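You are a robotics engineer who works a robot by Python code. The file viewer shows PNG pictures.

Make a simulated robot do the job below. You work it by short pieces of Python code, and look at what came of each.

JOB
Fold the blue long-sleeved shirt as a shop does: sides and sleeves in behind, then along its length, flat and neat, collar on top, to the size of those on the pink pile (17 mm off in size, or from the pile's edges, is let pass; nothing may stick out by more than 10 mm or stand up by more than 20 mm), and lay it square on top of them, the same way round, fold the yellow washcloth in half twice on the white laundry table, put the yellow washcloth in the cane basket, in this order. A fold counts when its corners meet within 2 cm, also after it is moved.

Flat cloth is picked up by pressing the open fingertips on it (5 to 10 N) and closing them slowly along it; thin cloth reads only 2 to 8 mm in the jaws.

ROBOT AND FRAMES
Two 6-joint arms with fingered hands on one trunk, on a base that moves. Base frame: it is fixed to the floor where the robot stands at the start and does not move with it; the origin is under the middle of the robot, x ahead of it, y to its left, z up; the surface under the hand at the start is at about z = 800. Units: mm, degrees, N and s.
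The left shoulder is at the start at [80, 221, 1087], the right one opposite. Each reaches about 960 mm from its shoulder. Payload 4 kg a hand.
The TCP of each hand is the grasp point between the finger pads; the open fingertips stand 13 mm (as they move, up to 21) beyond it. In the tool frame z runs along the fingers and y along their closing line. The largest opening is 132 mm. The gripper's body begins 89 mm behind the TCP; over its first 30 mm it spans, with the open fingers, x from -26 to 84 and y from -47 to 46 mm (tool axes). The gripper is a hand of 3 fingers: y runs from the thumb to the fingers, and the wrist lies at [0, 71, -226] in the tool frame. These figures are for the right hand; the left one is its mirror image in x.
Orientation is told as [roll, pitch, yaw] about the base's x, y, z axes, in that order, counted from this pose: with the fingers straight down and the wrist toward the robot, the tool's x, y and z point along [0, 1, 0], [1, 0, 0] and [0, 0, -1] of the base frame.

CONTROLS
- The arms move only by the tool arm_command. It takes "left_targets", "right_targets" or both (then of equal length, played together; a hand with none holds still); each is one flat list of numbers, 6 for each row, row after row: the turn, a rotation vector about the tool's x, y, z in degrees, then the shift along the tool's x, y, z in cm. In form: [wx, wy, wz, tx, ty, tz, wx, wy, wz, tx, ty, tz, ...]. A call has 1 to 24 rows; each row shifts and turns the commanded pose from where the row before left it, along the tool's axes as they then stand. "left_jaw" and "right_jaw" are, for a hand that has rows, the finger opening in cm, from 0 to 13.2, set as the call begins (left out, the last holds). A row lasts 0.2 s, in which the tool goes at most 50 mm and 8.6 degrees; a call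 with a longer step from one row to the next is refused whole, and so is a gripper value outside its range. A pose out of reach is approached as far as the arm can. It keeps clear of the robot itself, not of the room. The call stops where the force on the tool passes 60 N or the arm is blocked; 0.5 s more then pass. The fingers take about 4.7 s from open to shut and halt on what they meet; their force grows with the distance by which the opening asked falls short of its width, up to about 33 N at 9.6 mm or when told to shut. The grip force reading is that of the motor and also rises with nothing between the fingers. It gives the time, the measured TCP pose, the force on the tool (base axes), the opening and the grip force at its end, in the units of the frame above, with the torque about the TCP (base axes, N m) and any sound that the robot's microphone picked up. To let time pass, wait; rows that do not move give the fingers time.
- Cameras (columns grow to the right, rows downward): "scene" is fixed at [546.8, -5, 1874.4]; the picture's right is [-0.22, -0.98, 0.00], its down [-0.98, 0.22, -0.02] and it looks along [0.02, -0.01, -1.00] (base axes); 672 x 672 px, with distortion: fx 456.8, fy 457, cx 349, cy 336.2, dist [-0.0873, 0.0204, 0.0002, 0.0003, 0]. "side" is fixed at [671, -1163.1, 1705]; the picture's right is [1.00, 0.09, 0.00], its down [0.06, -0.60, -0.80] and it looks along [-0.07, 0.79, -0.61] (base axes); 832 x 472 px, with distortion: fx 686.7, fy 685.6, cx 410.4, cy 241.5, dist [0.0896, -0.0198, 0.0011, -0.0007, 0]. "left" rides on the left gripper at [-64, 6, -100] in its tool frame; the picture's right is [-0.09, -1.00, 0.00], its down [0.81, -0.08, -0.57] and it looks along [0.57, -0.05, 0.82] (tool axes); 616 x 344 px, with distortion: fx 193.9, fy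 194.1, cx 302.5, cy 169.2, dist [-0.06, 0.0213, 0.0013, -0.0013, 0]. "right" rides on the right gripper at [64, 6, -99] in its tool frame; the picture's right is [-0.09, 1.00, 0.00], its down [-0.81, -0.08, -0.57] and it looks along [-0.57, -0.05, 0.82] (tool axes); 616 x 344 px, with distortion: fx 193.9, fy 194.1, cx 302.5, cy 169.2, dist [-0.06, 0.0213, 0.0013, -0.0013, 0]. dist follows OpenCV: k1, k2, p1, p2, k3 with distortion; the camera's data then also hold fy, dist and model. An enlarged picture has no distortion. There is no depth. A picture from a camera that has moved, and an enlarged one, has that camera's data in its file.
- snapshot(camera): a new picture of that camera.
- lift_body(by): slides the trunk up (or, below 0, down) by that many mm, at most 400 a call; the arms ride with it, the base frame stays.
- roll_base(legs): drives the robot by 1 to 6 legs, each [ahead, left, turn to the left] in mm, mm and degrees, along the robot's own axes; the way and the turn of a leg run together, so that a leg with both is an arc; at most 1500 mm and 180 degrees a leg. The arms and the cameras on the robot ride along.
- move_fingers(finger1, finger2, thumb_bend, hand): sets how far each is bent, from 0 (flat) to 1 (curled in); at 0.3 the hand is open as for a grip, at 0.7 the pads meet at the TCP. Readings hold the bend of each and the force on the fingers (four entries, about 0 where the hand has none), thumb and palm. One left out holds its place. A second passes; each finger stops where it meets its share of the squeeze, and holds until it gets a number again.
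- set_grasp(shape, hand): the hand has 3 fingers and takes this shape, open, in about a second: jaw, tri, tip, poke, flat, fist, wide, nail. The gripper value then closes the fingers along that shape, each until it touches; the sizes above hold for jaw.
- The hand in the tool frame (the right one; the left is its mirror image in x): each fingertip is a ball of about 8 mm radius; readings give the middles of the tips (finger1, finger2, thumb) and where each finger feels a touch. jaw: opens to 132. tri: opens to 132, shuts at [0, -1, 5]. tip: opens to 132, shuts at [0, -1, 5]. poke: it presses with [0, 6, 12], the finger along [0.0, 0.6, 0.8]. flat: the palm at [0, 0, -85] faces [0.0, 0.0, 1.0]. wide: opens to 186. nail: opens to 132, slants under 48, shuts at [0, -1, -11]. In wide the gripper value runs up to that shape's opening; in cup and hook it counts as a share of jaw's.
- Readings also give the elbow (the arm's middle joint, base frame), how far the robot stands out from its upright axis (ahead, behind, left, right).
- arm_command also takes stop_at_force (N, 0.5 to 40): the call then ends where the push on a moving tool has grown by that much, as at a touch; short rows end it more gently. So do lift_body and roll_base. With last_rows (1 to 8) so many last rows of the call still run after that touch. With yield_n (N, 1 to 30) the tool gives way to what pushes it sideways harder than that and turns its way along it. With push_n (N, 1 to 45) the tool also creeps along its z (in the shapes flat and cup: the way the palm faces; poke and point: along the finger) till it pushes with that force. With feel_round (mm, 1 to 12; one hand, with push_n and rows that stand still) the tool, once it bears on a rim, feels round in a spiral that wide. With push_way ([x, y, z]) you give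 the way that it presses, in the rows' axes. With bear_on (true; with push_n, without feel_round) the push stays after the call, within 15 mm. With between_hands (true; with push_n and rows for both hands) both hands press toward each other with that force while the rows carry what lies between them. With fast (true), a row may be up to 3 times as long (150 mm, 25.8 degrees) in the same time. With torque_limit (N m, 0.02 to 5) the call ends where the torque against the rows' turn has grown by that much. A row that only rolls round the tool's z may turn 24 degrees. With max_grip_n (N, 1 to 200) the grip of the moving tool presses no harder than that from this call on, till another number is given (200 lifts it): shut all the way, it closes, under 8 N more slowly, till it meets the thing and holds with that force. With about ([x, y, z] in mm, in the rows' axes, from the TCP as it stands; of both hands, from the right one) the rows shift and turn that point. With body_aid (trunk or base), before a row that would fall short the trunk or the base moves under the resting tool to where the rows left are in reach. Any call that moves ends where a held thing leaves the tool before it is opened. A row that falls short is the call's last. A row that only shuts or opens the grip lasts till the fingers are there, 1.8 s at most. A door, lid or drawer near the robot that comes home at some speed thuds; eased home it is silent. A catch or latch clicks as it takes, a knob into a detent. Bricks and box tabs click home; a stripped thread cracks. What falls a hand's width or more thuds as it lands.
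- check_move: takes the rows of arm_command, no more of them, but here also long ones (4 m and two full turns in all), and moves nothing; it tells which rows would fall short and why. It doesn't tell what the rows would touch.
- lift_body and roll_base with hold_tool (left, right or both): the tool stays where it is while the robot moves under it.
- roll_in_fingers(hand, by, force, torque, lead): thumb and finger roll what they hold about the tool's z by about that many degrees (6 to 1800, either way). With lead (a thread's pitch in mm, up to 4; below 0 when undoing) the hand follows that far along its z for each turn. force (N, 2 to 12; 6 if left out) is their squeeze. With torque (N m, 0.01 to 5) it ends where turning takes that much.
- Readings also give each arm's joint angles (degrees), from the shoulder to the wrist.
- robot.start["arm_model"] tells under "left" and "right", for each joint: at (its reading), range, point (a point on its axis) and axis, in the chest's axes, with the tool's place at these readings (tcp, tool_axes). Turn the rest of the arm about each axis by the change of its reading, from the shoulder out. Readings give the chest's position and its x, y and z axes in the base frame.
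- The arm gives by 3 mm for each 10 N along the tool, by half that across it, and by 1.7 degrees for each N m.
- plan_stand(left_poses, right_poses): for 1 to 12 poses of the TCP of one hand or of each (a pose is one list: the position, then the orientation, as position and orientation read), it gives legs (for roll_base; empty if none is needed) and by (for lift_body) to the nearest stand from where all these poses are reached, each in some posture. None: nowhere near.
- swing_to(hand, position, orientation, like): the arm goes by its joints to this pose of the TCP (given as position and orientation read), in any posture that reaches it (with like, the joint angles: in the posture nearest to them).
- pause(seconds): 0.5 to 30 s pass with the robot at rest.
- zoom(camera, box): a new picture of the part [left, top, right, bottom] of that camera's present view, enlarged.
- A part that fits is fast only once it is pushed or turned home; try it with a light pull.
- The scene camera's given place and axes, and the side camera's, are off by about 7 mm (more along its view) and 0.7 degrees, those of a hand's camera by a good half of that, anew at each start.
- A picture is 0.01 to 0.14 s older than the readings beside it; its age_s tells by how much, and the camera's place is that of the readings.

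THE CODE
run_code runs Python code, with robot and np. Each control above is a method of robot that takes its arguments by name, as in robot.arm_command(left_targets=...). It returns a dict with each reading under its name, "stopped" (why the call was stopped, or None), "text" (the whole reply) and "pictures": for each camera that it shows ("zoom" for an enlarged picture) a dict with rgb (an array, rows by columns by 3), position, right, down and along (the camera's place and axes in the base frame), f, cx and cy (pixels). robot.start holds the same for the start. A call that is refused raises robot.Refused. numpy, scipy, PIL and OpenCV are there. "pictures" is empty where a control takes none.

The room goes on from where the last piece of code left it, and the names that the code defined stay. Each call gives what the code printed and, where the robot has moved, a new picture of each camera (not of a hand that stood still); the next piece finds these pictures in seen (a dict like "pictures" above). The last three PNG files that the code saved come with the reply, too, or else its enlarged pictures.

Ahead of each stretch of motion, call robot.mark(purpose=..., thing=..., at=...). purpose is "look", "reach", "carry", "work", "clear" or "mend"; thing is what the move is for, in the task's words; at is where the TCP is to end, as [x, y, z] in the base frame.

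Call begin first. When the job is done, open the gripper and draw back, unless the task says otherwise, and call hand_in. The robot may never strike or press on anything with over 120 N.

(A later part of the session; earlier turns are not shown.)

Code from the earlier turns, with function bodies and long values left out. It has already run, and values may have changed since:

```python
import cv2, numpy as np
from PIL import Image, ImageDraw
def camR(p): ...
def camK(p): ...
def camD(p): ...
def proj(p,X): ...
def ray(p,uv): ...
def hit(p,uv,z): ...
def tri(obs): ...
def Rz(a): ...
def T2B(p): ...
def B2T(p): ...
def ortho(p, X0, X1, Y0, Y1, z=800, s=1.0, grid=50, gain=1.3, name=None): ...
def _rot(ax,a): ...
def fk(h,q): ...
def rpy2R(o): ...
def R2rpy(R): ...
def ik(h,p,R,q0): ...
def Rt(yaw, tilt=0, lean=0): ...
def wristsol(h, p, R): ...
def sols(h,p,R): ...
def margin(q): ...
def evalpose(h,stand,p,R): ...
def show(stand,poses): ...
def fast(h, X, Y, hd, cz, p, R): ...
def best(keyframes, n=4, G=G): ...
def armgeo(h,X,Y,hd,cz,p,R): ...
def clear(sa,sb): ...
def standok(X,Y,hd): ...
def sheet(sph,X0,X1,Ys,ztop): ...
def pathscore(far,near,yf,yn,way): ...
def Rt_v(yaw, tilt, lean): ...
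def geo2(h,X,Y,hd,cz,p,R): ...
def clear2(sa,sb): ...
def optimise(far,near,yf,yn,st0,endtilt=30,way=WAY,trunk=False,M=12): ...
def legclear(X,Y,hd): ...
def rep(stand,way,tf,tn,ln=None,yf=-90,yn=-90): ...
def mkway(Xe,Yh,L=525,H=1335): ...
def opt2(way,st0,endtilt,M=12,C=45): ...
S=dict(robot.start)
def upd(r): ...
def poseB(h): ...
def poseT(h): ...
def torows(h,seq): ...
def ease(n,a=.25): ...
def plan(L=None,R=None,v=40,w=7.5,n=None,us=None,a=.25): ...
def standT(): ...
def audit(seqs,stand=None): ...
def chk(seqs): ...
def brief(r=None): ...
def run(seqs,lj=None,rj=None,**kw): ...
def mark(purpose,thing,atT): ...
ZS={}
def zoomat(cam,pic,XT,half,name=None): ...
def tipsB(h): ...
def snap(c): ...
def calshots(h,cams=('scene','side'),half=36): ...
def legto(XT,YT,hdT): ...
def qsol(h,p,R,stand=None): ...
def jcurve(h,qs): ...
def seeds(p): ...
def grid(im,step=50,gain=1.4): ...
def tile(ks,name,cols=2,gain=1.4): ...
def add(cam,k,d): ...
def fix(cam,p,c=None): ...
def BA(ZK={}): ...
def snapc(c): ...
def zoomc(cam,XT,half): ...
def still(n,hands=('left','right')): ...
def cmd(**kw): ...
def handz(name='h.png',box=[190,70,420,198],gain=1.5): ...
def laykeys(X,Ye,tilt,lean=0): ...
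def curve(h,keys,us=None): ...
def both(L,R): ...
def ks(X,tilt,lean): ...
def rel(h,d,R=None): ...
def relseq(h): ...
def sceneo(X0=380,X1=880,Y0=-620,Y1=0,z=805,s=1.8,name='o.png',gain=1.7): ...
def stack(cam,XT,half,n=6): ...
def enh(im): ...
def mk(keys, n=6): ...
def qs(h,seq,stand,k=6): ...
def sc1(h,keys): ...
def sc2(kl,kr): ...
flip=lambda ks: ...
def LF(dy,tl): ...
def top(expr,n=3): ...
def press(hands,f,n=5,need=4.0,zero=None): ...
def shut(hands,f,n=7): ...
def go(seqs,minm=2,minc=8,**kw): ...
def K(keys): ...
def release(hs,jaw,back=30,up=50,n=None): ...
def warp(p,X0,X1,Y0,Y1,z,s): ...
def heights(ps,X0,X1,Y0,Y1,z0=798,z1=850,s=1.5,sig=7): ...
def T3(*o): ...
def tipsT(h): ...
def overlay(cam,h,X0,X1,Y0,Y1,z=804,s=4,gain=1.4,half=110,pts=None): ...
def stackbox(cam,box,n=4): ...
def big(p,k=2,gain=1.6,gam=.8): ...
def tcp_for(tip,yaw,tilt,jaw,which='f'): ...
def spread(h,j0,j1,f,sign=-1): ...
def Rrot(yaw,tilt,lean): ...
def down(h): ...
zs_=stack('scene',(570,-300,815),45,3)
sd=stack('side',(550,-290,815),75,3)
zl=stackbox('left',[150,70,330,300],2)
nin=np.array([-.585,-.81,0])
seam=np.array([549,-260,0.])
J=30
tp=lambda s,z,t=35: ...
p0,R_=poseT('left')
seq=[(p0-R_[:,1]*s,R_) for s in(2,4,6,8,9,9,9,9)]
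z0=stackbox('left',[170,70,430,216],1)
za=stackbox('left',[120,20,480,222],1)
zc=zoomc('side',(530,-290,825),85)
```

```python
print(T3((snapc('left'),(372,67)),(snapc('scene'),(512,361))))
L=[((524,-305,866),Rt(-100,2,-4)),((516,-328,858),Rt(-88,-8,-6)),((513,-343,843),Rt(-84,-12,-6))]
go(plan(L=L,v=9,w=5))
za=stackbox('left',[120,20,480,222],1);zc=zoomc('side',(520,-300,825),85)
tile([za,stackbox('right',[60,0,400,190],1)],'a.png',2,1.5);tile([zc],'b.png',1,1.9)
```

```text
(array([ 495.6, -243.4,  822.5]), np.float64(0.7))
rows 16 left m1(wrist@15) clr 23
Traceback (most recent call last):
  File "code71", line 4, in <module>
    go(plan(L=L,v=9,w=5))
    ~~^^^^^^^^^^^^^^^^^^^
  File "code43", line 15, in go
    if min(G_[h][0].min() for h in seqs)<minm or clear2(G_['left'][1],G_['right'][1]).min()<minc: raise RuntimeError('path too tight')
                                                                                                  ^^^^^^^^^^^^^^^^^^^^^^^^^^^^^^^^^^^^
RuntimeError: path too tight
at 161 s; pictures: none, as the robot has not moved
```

```python
L=[((524,-305,866),Rt(-101,4,-3)),((516,-328,858),Rt(-91,-4,-4)),((513,-343,843),Rt(-88,-9,-4))]
go(plan(L=L,v=9,w=5))
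za=stackbox('left',[120,20,480,222],1);zc=zoomc('side',(520,-300,825),85)
tile([za,stackbox('right',[60,0,400,190],1)],'a.png',2,1.5);tile([zc],'b.png',1,1.9)
```

```text
rows 14 left m5(wrist@13) clr 27
left t 163.9 [ 512.4 -343.2  842.6] rpy [ -3.9   8.8 -88.1] F [0.4 1.2 2.2] w 0.0 g 7.6 q [ -50.   -2.   83.  -40. -110.  -64.]
right t 163.9 [ 427.5 -423.1  825.6] rpy [  0.4  30.  -68.1] F [-0.9  1.1 10.7] w 23.0 g 0.1 q [-18. -28.  92.  78. -67.  70.]
a.png cell 616 346
b.png cell 832 474
at 164 s; pictures: scene, left, side, a.png, b.png
```

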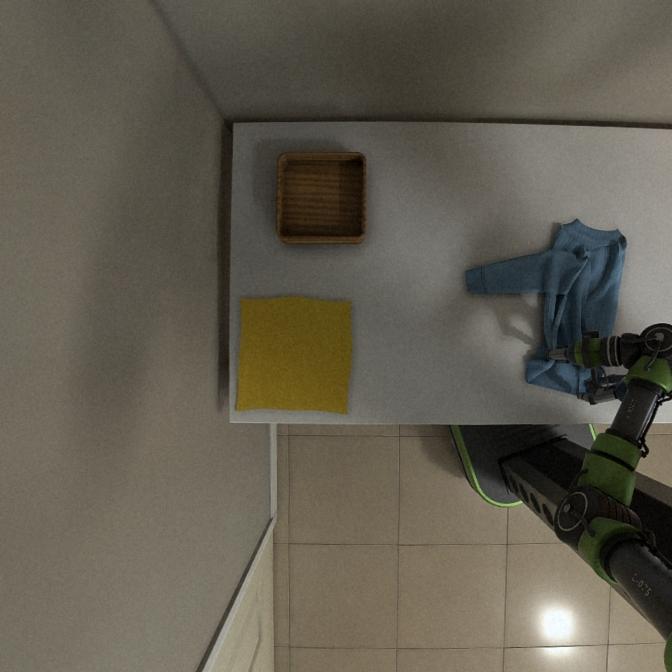

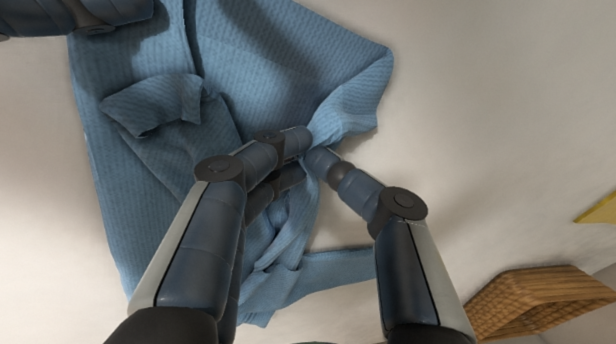

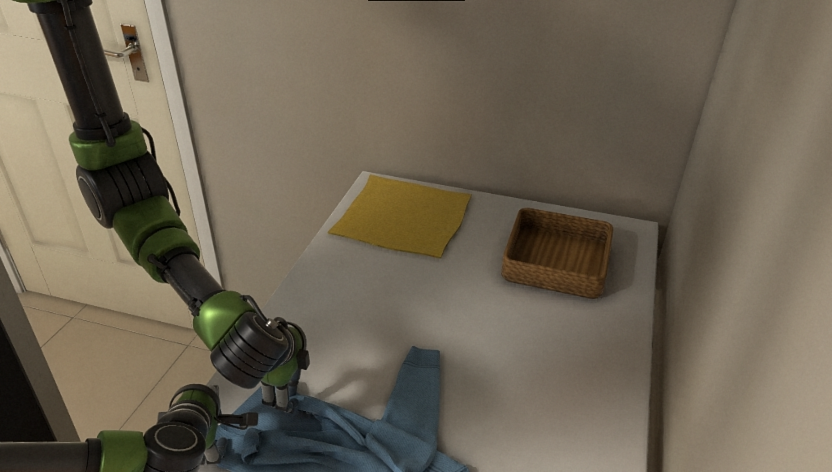

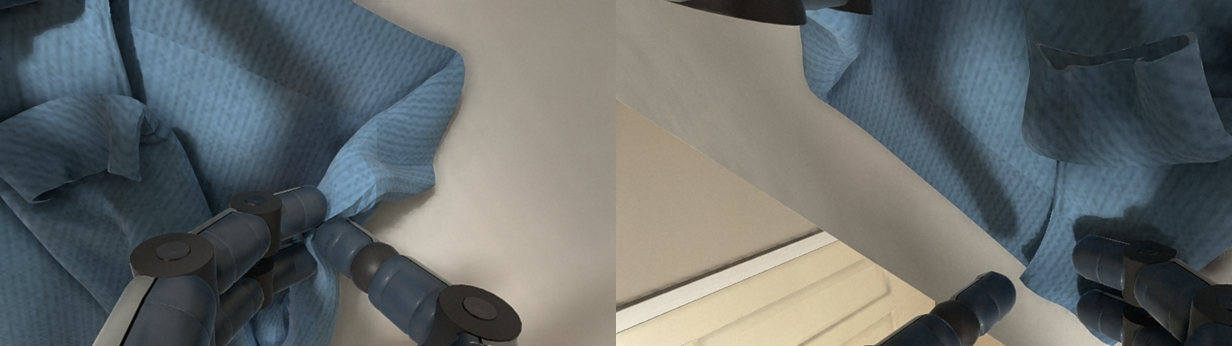

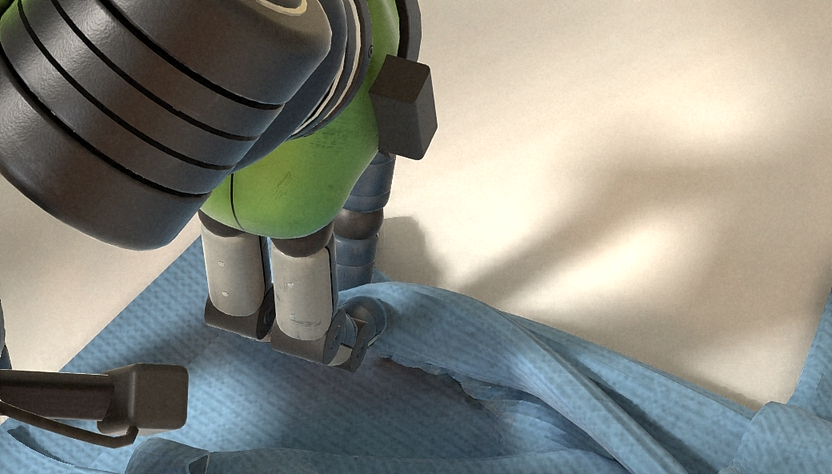

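```python
A=sceneo(400,700,-480,-230,s=2.6,name=None,gain=1.9);za=stackbox('left',[270,20,440,170],2)
Image.fromarray(A).save('o.png');Image.fromarray(big(za,1.5)).save('a.png')
l=snapc('left');sc=snapc('scene')
print(T3((l,(393,53)),(sc,(527,381))),T3((l,(377,127)),(sc,(529,361))))
```

```text
(array([ 448.5, -284.8,  809.5]), np.float64(1.2)) (array([ 496., -285.,  818.]), np.float64(0.8))
at 164 s; pictures: o.png, a.png
```

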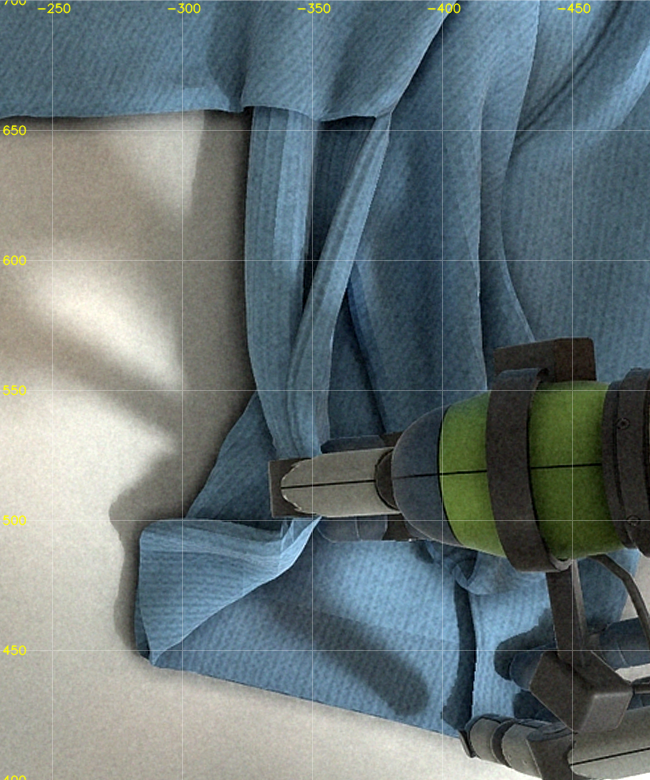

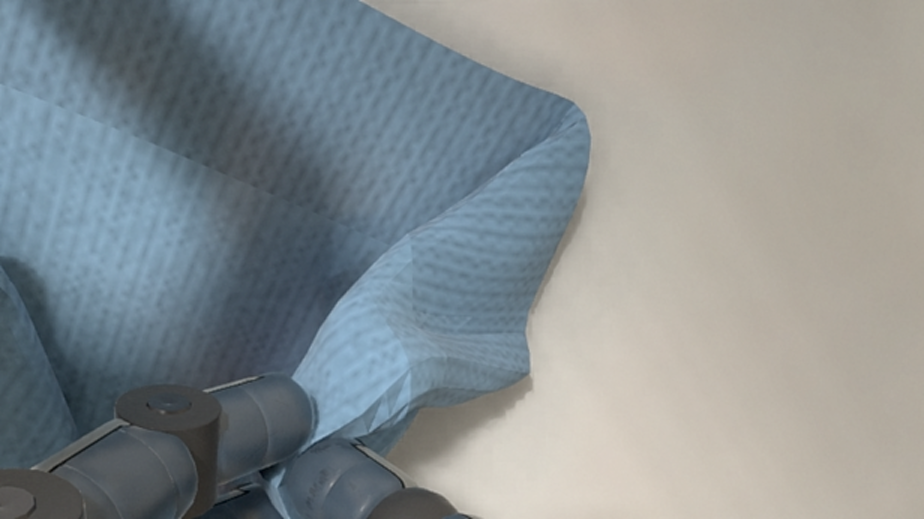

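```python
p0,R_=poseT('left')
sq={'left':[(p0+np.array(d_),R_) for d_ in[(0,0,.5),(0,1,1.5),(0,2,3),(0,3,6)]]}
go(sq,lj=28)
go(plan(L=[((513,-332,868),Rt(-96,2)),((508,-290,868),Rt(-112,20))],v=16))
A=sceneo(400,700,-480,-230,s=2.6,name=None,gain=1.9);za=stackbox('left',[130,20,450,200],2);zc=zoomc('side',(520,-300,815),85)
Image.fromarray(A).save('o.png');Image.fromarray(big(za,1.5)).save('a.png');tile([zc],'b.png',1,1.9)
```

```text
rows 4 left m5(wrist@3) clr 27
left t 165.9 [ 512.2 -340.1  848.5] rpy [ -3.9   8.7 -88.1] F [0.8 0.9 2.3] w 29.4 g 0.1 q [ -50.   -2.   85.  -41. -110.  -65.]
right t 165.9 [ 427.5 -423.1  825.8] rpy [  0.4  30.  -68.1] F [-1.   0.9 10.7] w 23.0 g 0.1 q [-18. -28.  92.  78. -67.  70.]
rows 7 left m6(wrist@0) clr 37
left t 167.9 [ 508.1 -290.1  868.5] rpy [   0.   -19.5 -112. ] F [-0.4 -0.5  1.1] w 29.4 g 0.1 q [ -23.  -13.  103.  -20.  -83. -108.]
right t 167.9 [ 427.4 -423.   825.8] rpy [  0.4  30.  -68. ] F [-0.7  1.1 11. ] w 23.4 g 0.0 q [-18. -28.  92.  78. -67.  70.]
b.png cell 832 474
at 168 s; pictures: scene, left, side, o.png, a.png, b.png
```

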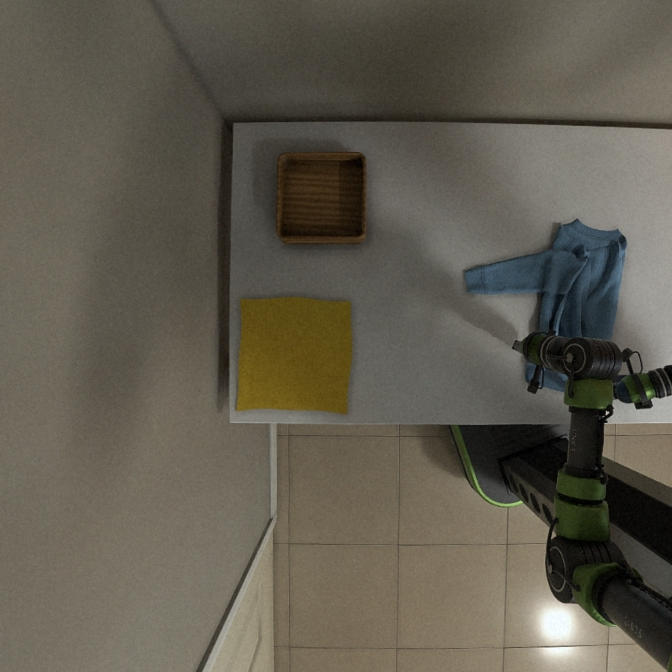

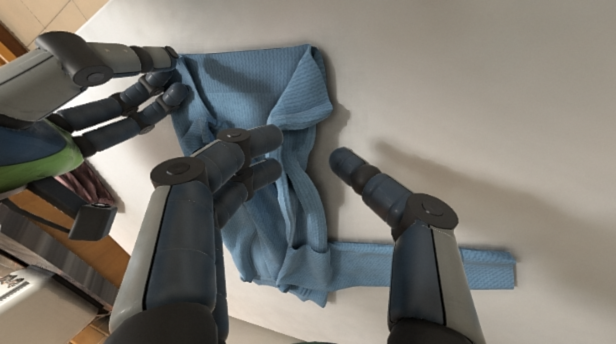

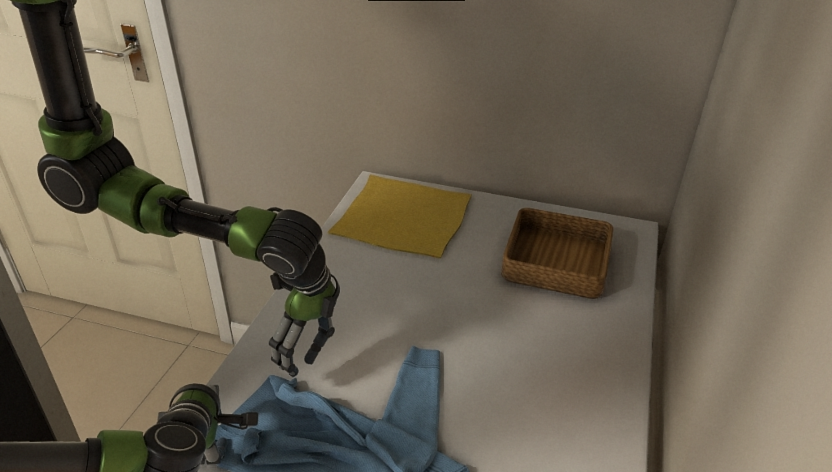

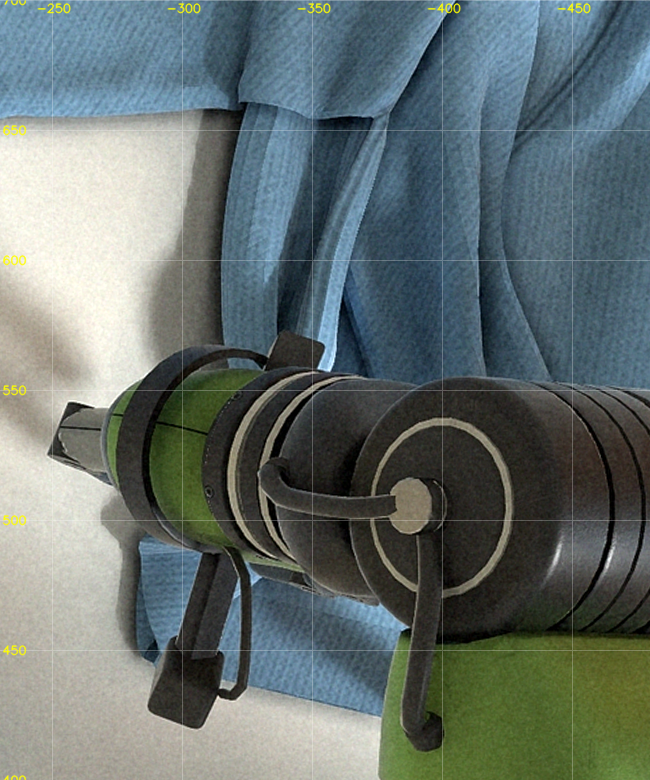

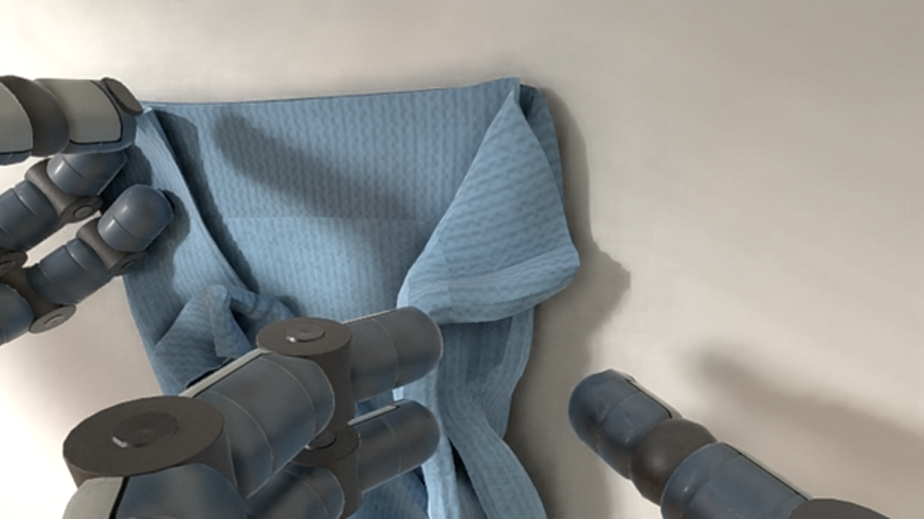

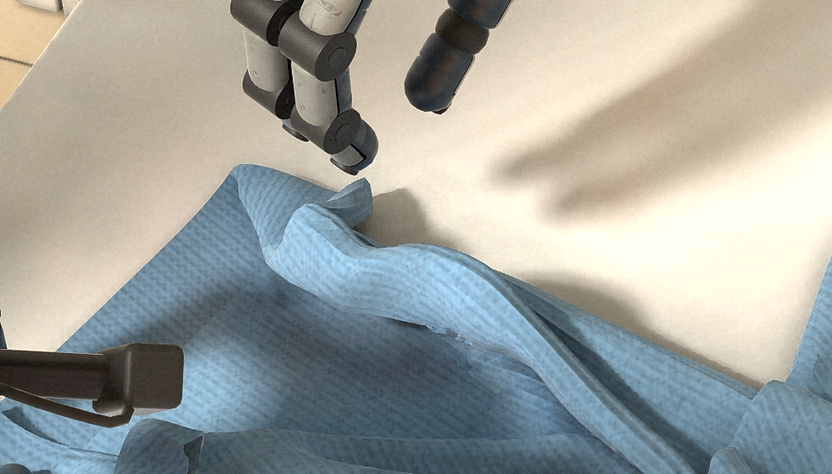

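```python
k=1.5
print('corner',T3((za,(579/k,263/k)),(zc,(366,180))))
print('hem bend',T3((za,(517/k,80/k)),(zc,(237,168))))
print('seam bend',T3((za,(412/k,300/k)),(zc,(308,206))))
zs_=stack('scene',(480,-300,815),22,3);zl=stackbox('left',[270,70,370,150],3);zd=stack('side',(490,-295,815),36,3)
Image.fromarray(np.hstack([big(zs_,1,1.9),cv2.resize(big(zd,1,1.9),(1180,672))])).save('a.png');Image.fromarray(big(zl,1.5)).save('b.png')
```

```text
corner (array([ 492.4, -279.4,  812. ]), np.float64(0.3))
hem bend (array([ 445.5, -286.7,  808.5]), np.float64(0.0))
seam bend (array([ 489.7, -317.9,  838.6]), np.float64(2.1))
at 168 s; pictures: a.png, b.png
```

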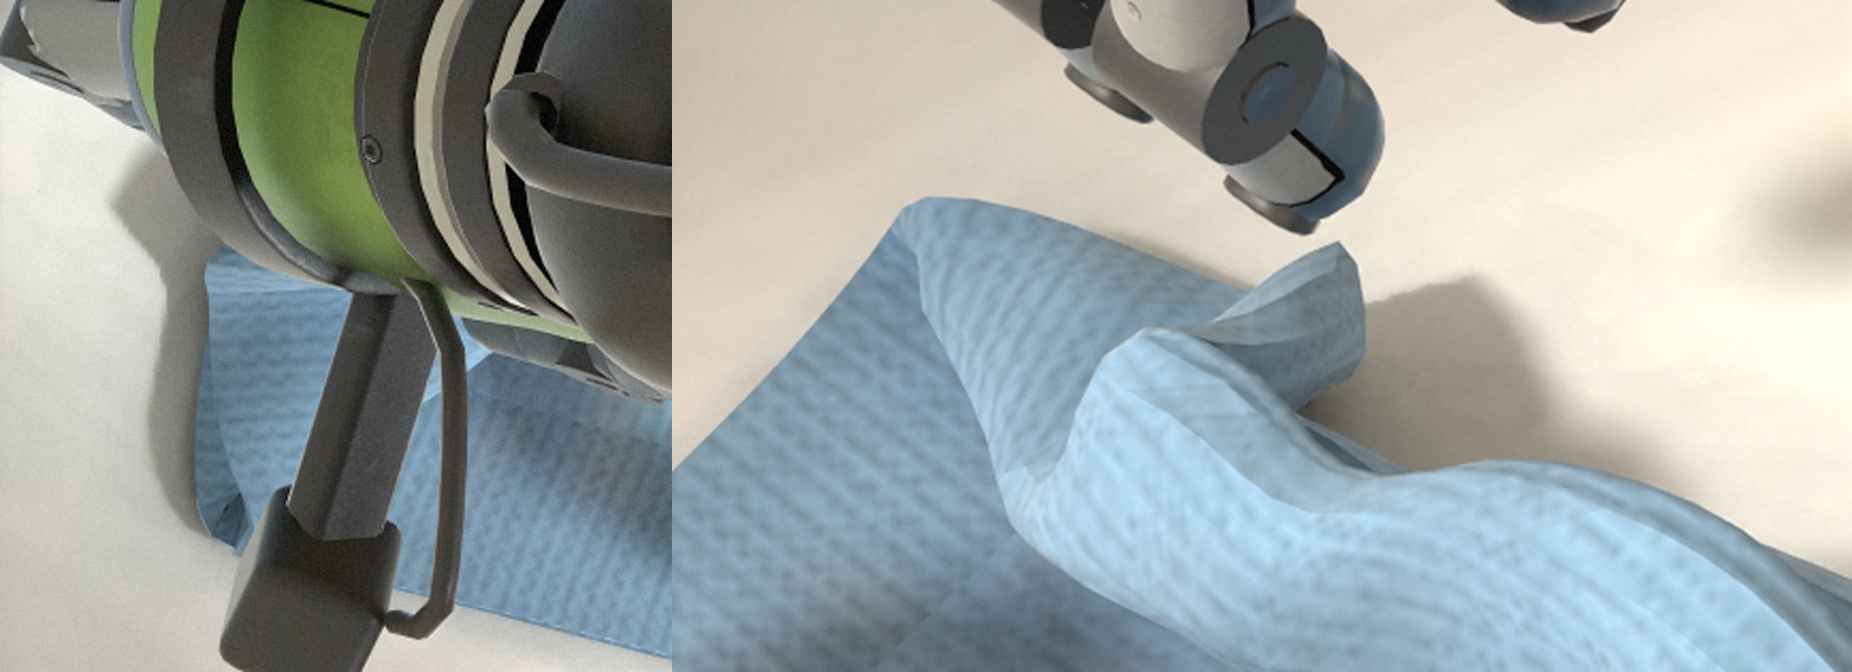

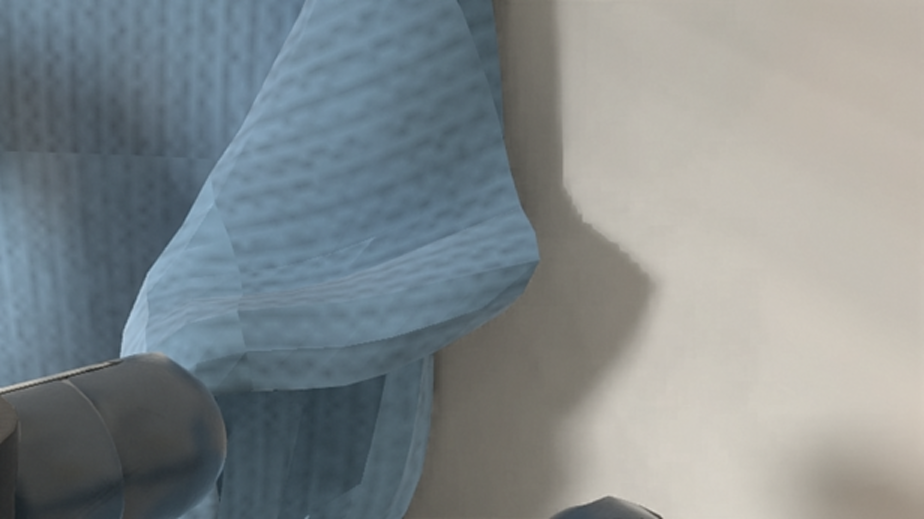

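```python
G=np.array([487,-302,826.5]);Rg=Rt(-176,20,24);print(Rg.T.round(2).tolist(),qsol('left',G,Rg))
sq=plan(L=[(G-Rg[:,2]*42,Rt(-160,20,17)),(G-Rg[:,2]*20,Rg),(G,Rg)],v=16,w=7);qs('left',sq['left'],standT(),3);audit(sq)
for p,R in sq['left'][::2]: print((p+np.array([[0,-19,4],[-12,18,5],[12,18,5]])@R.T).round().tolist())
```

```text
[[0.2, -0.9, 0.38], [-0.94, -0.07, 0.34], [-0.28, -0.43, -0.86]] [ -8.3 -14.3  93.4  24.1 -61.3 176. ]
    [-23, -13, 103, -19, -82, -109]    [-19, -15, 104, -12, -73, -125]    [-13, -16, 104, 3, -65, -151]    [-7, -15, 99, 20, -64, -179]    [-8, -14, 93, 24, -61, 176]
rows 13 left m33(wrist@0) clr 102
[[515.0, -275.0, 858.0], [490.0, -302.0, 870.0], [512.0, -312.0, 870.0]]
[[516.0, -273.0, 858.0], [487.0, -297.0, 869.0], [508.0, -309.0, 871.0]]
[[517.0, -274.0, 856.0], [483.0, -290.0, 867.0], [501.0, -306.0, 871.0]]
[[516.0, -277.0, 854.0], [479.0, -285.0, 864.0], [493.0, -304.0, 869.0]]
[[514.0, -282.0, 850.0], [476.0, -281.0, 858.0], [485.0, -302.0, 865.0]]
[[509.0, -295.0, 832.0], [471.0, -287.0, 839.0], [476.0, -309.0, 848.0]]
[[504.0, -302.0, 817.0], [466.0, -294.0, 824.0], [471.0, -316.0, 833.0]]
at 168 s; pictures: none, as the robot has not moved
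```

```python
brief()
print(standT())
```

```text
left t 167.9 [ 508.1 -290.1  868.5] rpy [   0.   -19.5 -112. ] F [-0.4 -0.5  1.1] w 29.4 g 0.1 q [ -23.  -13.  103.  -20.  -83. -108.]
right t 167.9 [ 427.4 -423.   825.8] rpy [  0.4  30.  -68. ] F [-0.7  1.1 11. ] w 23.4 g 0.0 q [-18. -28.  92.  78. -67.  70.]
(np.float64(220.52556716472182), np.float64(-500.9792153639488), np.float64(20.28806325533924), np.float64(1518.1))
at 168 s; pictures: none, as the robot has not moved
```

```python
sceneo(370,880,-600,-80,z=808,s=1.8,name='o.png')
p=stack('side',(520,-320,810),70,4);Image.fromarray(big(p,1,1.5)).save('s.png')
pl=stackbox('left',[150,40,460,214],3);pr=stackbox('right',[0,0,616,344],3)
tile([pl,pr],'h.png',1,1.5)
```

```text
h.png cell 616 346
at 168 s; pictures: o.png, s.png, h.png
```

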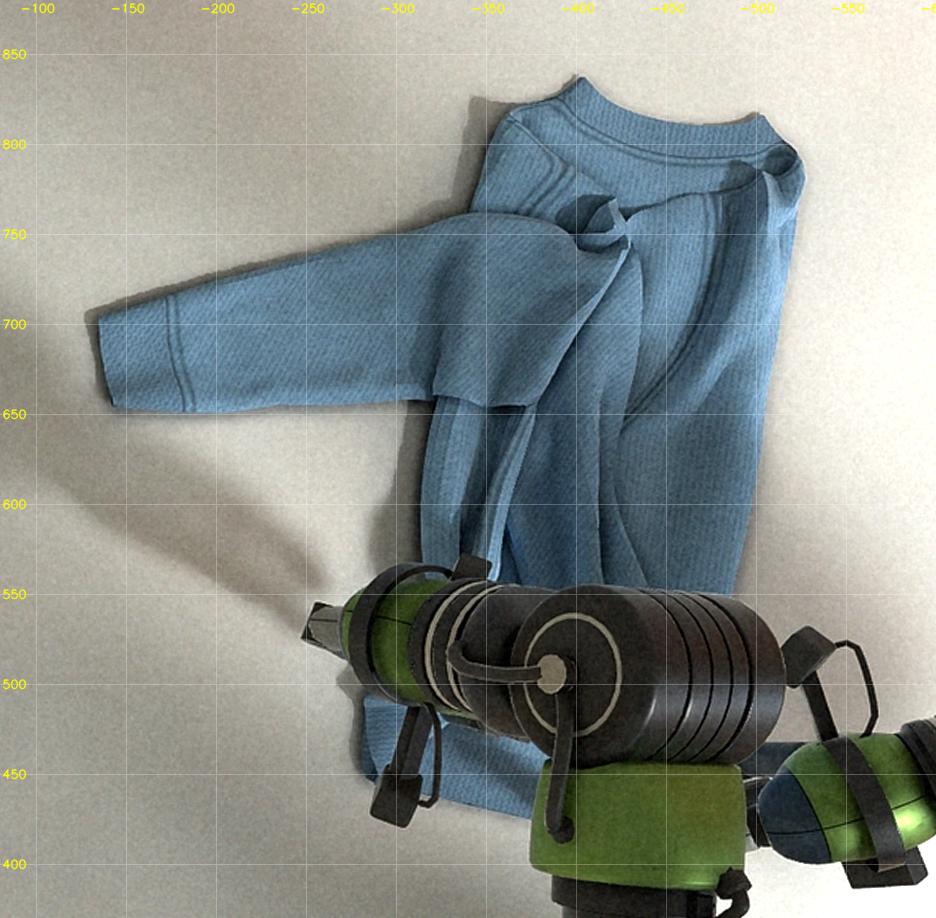

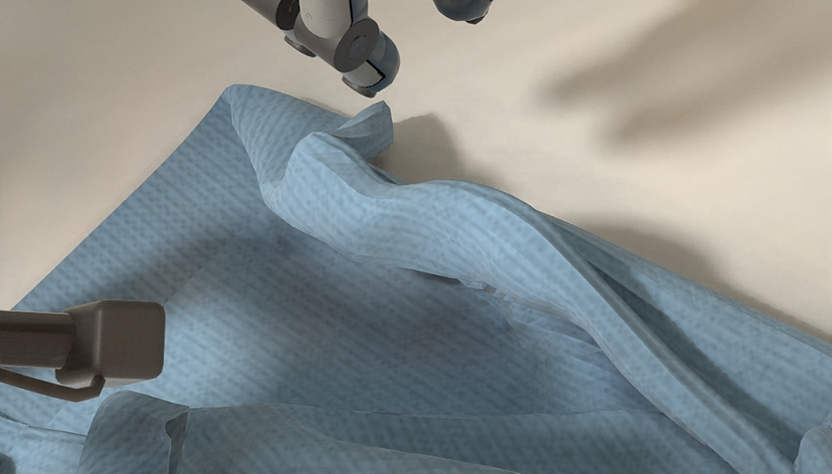

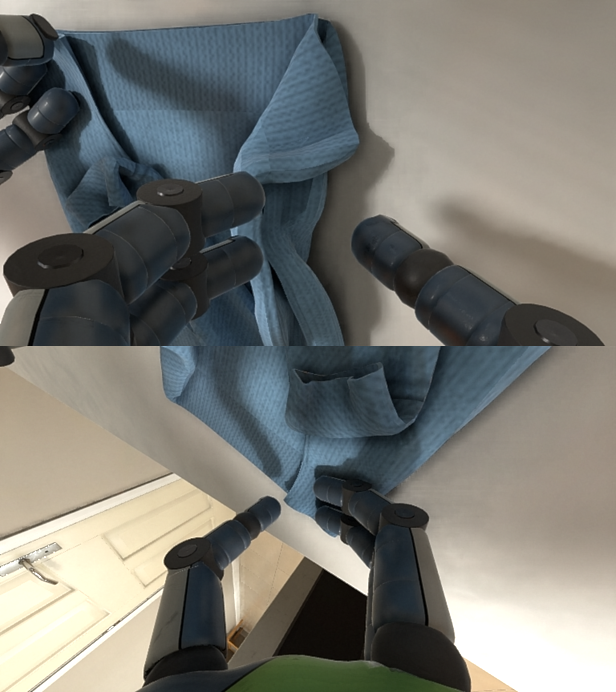

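```python
st=standT()
G=np.array([487,-302,826.5])
for yaw in(-140,-150,-160,-170):
  for tilt,lean in((20,24),(20,10),(10,20),(0,20),(10,0),(0,0)):
    r=evalpose('left',st,G,Rt(yaw,tilt,lean))
    print(yaw,tilt,lean,None if r is None else [q.round().astype(int).tolist() for m,q,_ in r])
pl=stackbox('left',[250,40,370,160],5);Image.fromarray(big(pl,2,1.6)).save('h.png')
p=stack('side',(485,-300,815),30,5);Image.fromarray(big(p,1,1.5)).save('s.png')
ZS['cl']=pl;ZS['cs']=p
print(pl['rgb'].shape,p['rgb'].shape)
```

```text
-140 20 24 [[-10, -22, 100, 7, -49, -141], [-10, -22, 100, -173, 49, 39]]
-140 20 10 [[-20, -18, 99, -8, -60, -132], [-20, -18, 99, 172, 60, 48]]
-140 10 20 [[-19, -26, 102, -10, -43, -127], [-19, -26, 102, 170, 43, 53]]
-140 0 20 [[-28, -29, 103, -30, -36, -107], [-28, -29, 103, 150, 36, 73]]
-140 10 0 [[-33, -18, 99, -26, -64, -120], [-33, -18, 99, 154, 64, 60]]
-140 0 0 [[-41, -21, 100, -39, -63, -106], [-41, -21, 100, 141, 63, 74]]
-150 20 24 [[-9, -20, 98, 13, -52, -155], [-9, -20, 98, -167, 52, 25]]
-150 20 10 [[-20, -17, 98, -4, -60, -144], [-20, -17, 98, 176, 60, 36]]
-150 10 20 [[-16, -25, 102, 1, -42, -146], [-16, -25, 102, -179, 42, 34]]
-150 0 20 [[-22, -29, 102, -13, -30, -133], [-22, -29, 102, 167, 30, 47]]
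-150 10 0 [[-32, -19, 100, -23, -60, -130], [-32, -19, 100, 157, 60, 50]]
-150 0 0 [[-39, -22, 101, -36, -55, -116], [-39, -22, 101, 144, 55, 64]]
-160 20 24 [[-8, -18, 96, 18, -55, -167], [-8, -18, 96, -162, 55, 13]]
-160 20 10 [[-19, -16, 98, 1, -60, -156], [-19, -16, 98, -179, 60, 24]]
-160 10 20 [[-13, -23, 101, 12, -44, -164], [-13, -23, 101, -168, 44, 16]]
-160 0 20 [[-16, -28, 102, 9, -30, -163], [-16, -28, 102, -171, 30, 17]]
-160 10 0 [[-31, -19, 100, -18, -56, -142], [-31, -19, 100, 162, 56, 38]]
-160 0 0 [[-37, -24, 102, -31, -48, -129], [-37, -24, 102, 149, 48, 51]]
-170 20 24 [[-8, -16, 95, 22, -59, -178], [-8, -16, 95, -158, 59, 2]]
-170 20 10 [[-19, -15, 97, 5, -60, -168], [-19, -15, 97, -175, 60, 12]]
-170 10 20 [[-11, -21, 99, 20, -48, -180], [-11, -21, 99, -160, 48, 0]]
-170 0 20 [[-12, -26, 101, 25, -35, 173], [-12, -26, 101, -155, 35, -7]]
-170 10 0 [[-30, -19, 100, -12, -53, -155], [-30, -19, 100, 168, 53, 25]]
-170 0 0 [[-34, -25, 102, -22, -42, -145], [-34, -25, 102, 158, 42, 35]]
(346, 616, 3) (474, 832, 3)
at 168 s; pictures: h.png, s.png
```

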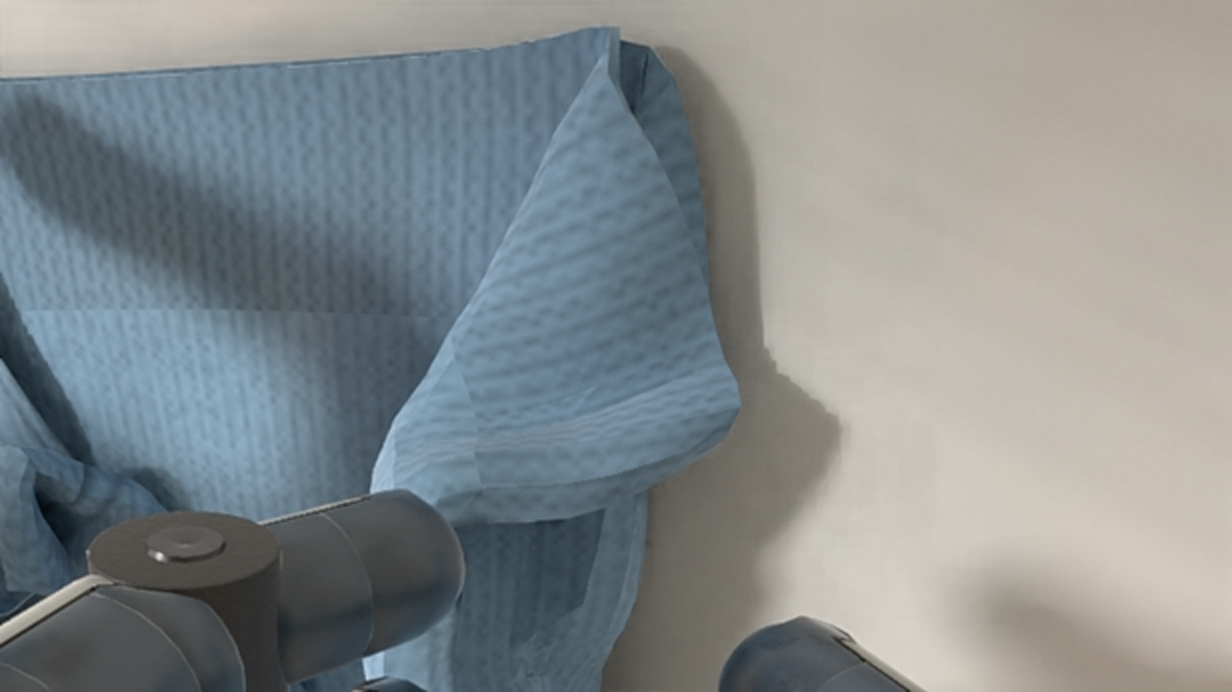

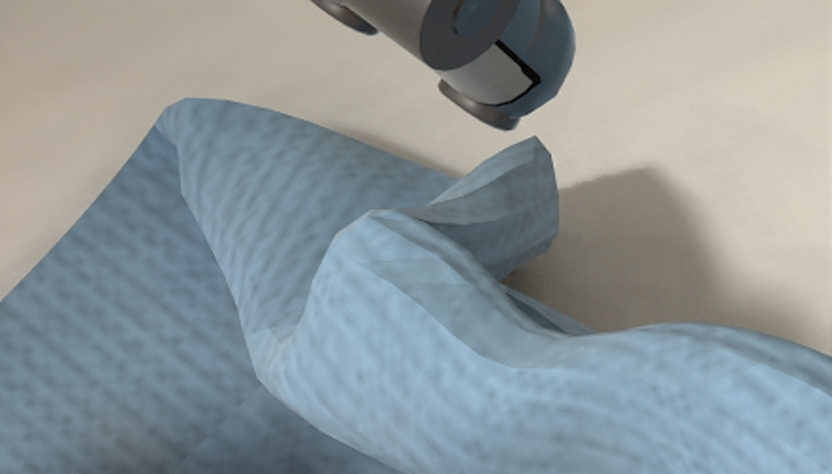

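```python
G=np.array([487,-300,826.]);Rg=Rt(-165,20,11)
print(qsol('left',G,Rg).round())
mark('mend',"blue shirt's left hem corner",G)
sq=plan(L=[(G-Rg[:,2]*28+[3,0,0],Rt(-160,20,9)),(G,Rg)],v=22,w=7.5)
qs('left',sq['left'],standT(),3)
r=go(sq,lj=21)
print(tipsT('left').round(1))
pl=stackbox('left',[220,70,400,200],3);Image.fromarray(big(pl,2,1.6)).save('h.png')
p=stack('side',(485,-300,820),35,3);Image.fromarray(big(p,1,1.5)).save('s.png')
```

```text
[ -18.  -16.   97.    4.  -59. -163.]
    [-23, -13, 103, -19, -82, -109]    [-21, -14, 103, -13, -74, -128]    [-19, -15, 102, -2, -66, -152]    [-18, -16, 97, 4, -59, -163]
rows 10 left m33(wrist@0) clr 96
left t 170.5 [ 486.8 -300.3  826.2] rpy [  11.1  -20.  -165.2] F [-0.8 -1.   1.8] w 20.8 g 0.0 q [ -18.  -16.   97.    5.  -60. -163.]
right t 170.5 [ 427.4 -423.2  825.8] rpy [  0.4  30.  -68.1] F [-0.3 -0.2 11.2] w 22.7 g 0.0 q [-18. -28.  92.  78. -67.  70.]
[[ 465.9 -294.8  825.6]
 [ 472.4 -317.4  829.4]
 [ 504.6 -296.4  815. ]]
at 170 s; pictures: scene, left, side, h.png, s.png
```

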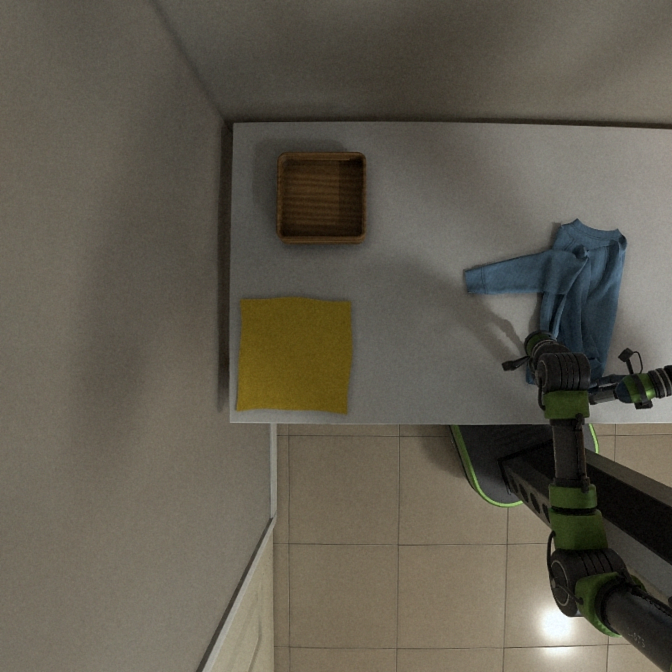

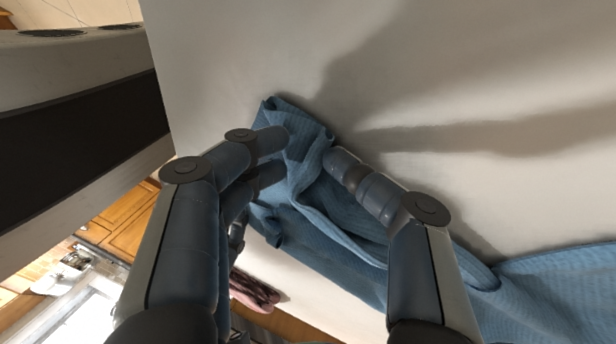

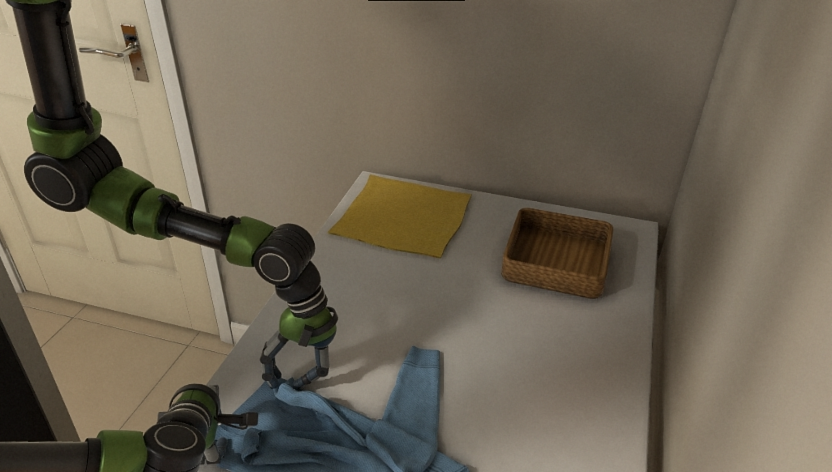

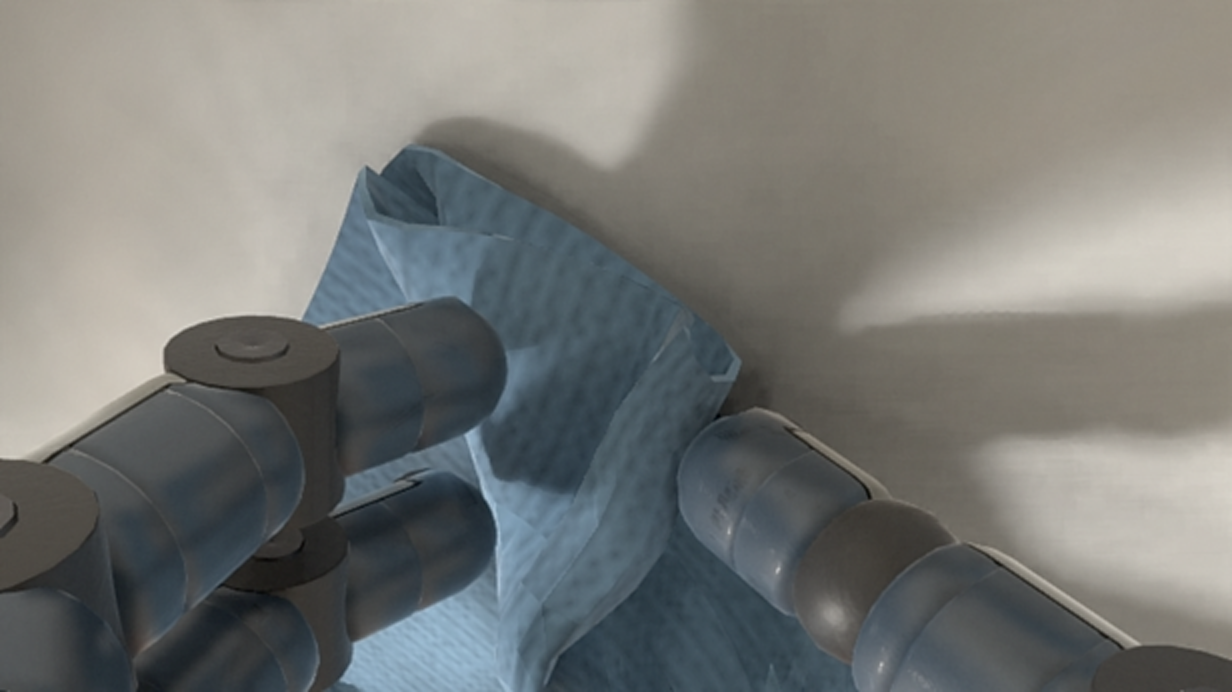

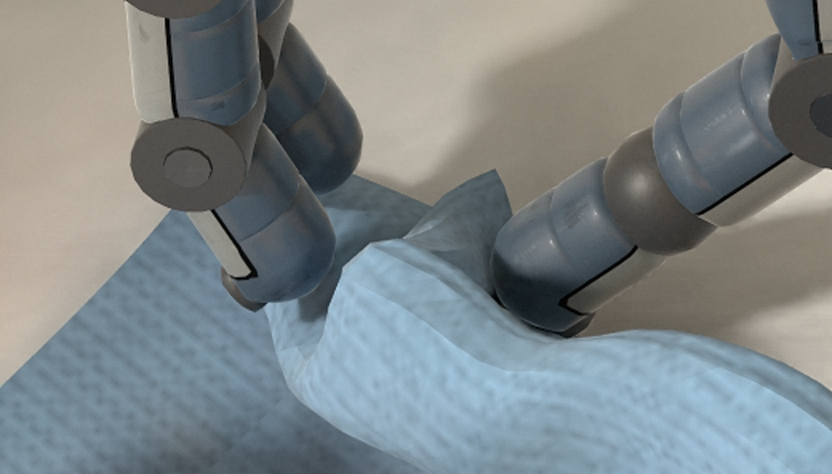

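```python
p,R=poseT('left')
mark('mend',"blue shirt's left hem corner",p+[0,0,-3])
r=run({'left':[(p+[0,0,-1.5],R),(p+[0,0,-3],R)]+[(p+[0,0,-3],R)]*5},lj=0)
print(S['left_fingertips'])
pl=stackbox('left',[220,70,400,200],3);Image.fromarray(big(pl,2,1.6)).save('h.png')
p=stack('side',(485,-300,820),35,3);Image.fromarray(big(p,1,1.5)).save('s.png')
```

```text
left t 172.0 [ 487.1 -300.1  823.6] rpy [  11.1  -20.  -165.1] F [-1.  -0.7  2.1] w 0.0 g 8.0 q [ -18.  -16.   97.    5.  -59. -163.]
right t 172.0 [ 427.4 -423.1  825.7] rpy [  0.4  30.  -68.1] F [-0.4  0.  10.4] w 23.0 g 0.0 q [-18. -28.  92.  78. -67.  70.]
[[-12.6, 1.8, 5.0], [11.8, 3.6, 7.2], [-0.8, -7.9, 5.2]]
at 172 s; pictures: scene, left, side, h.png, s.png
```

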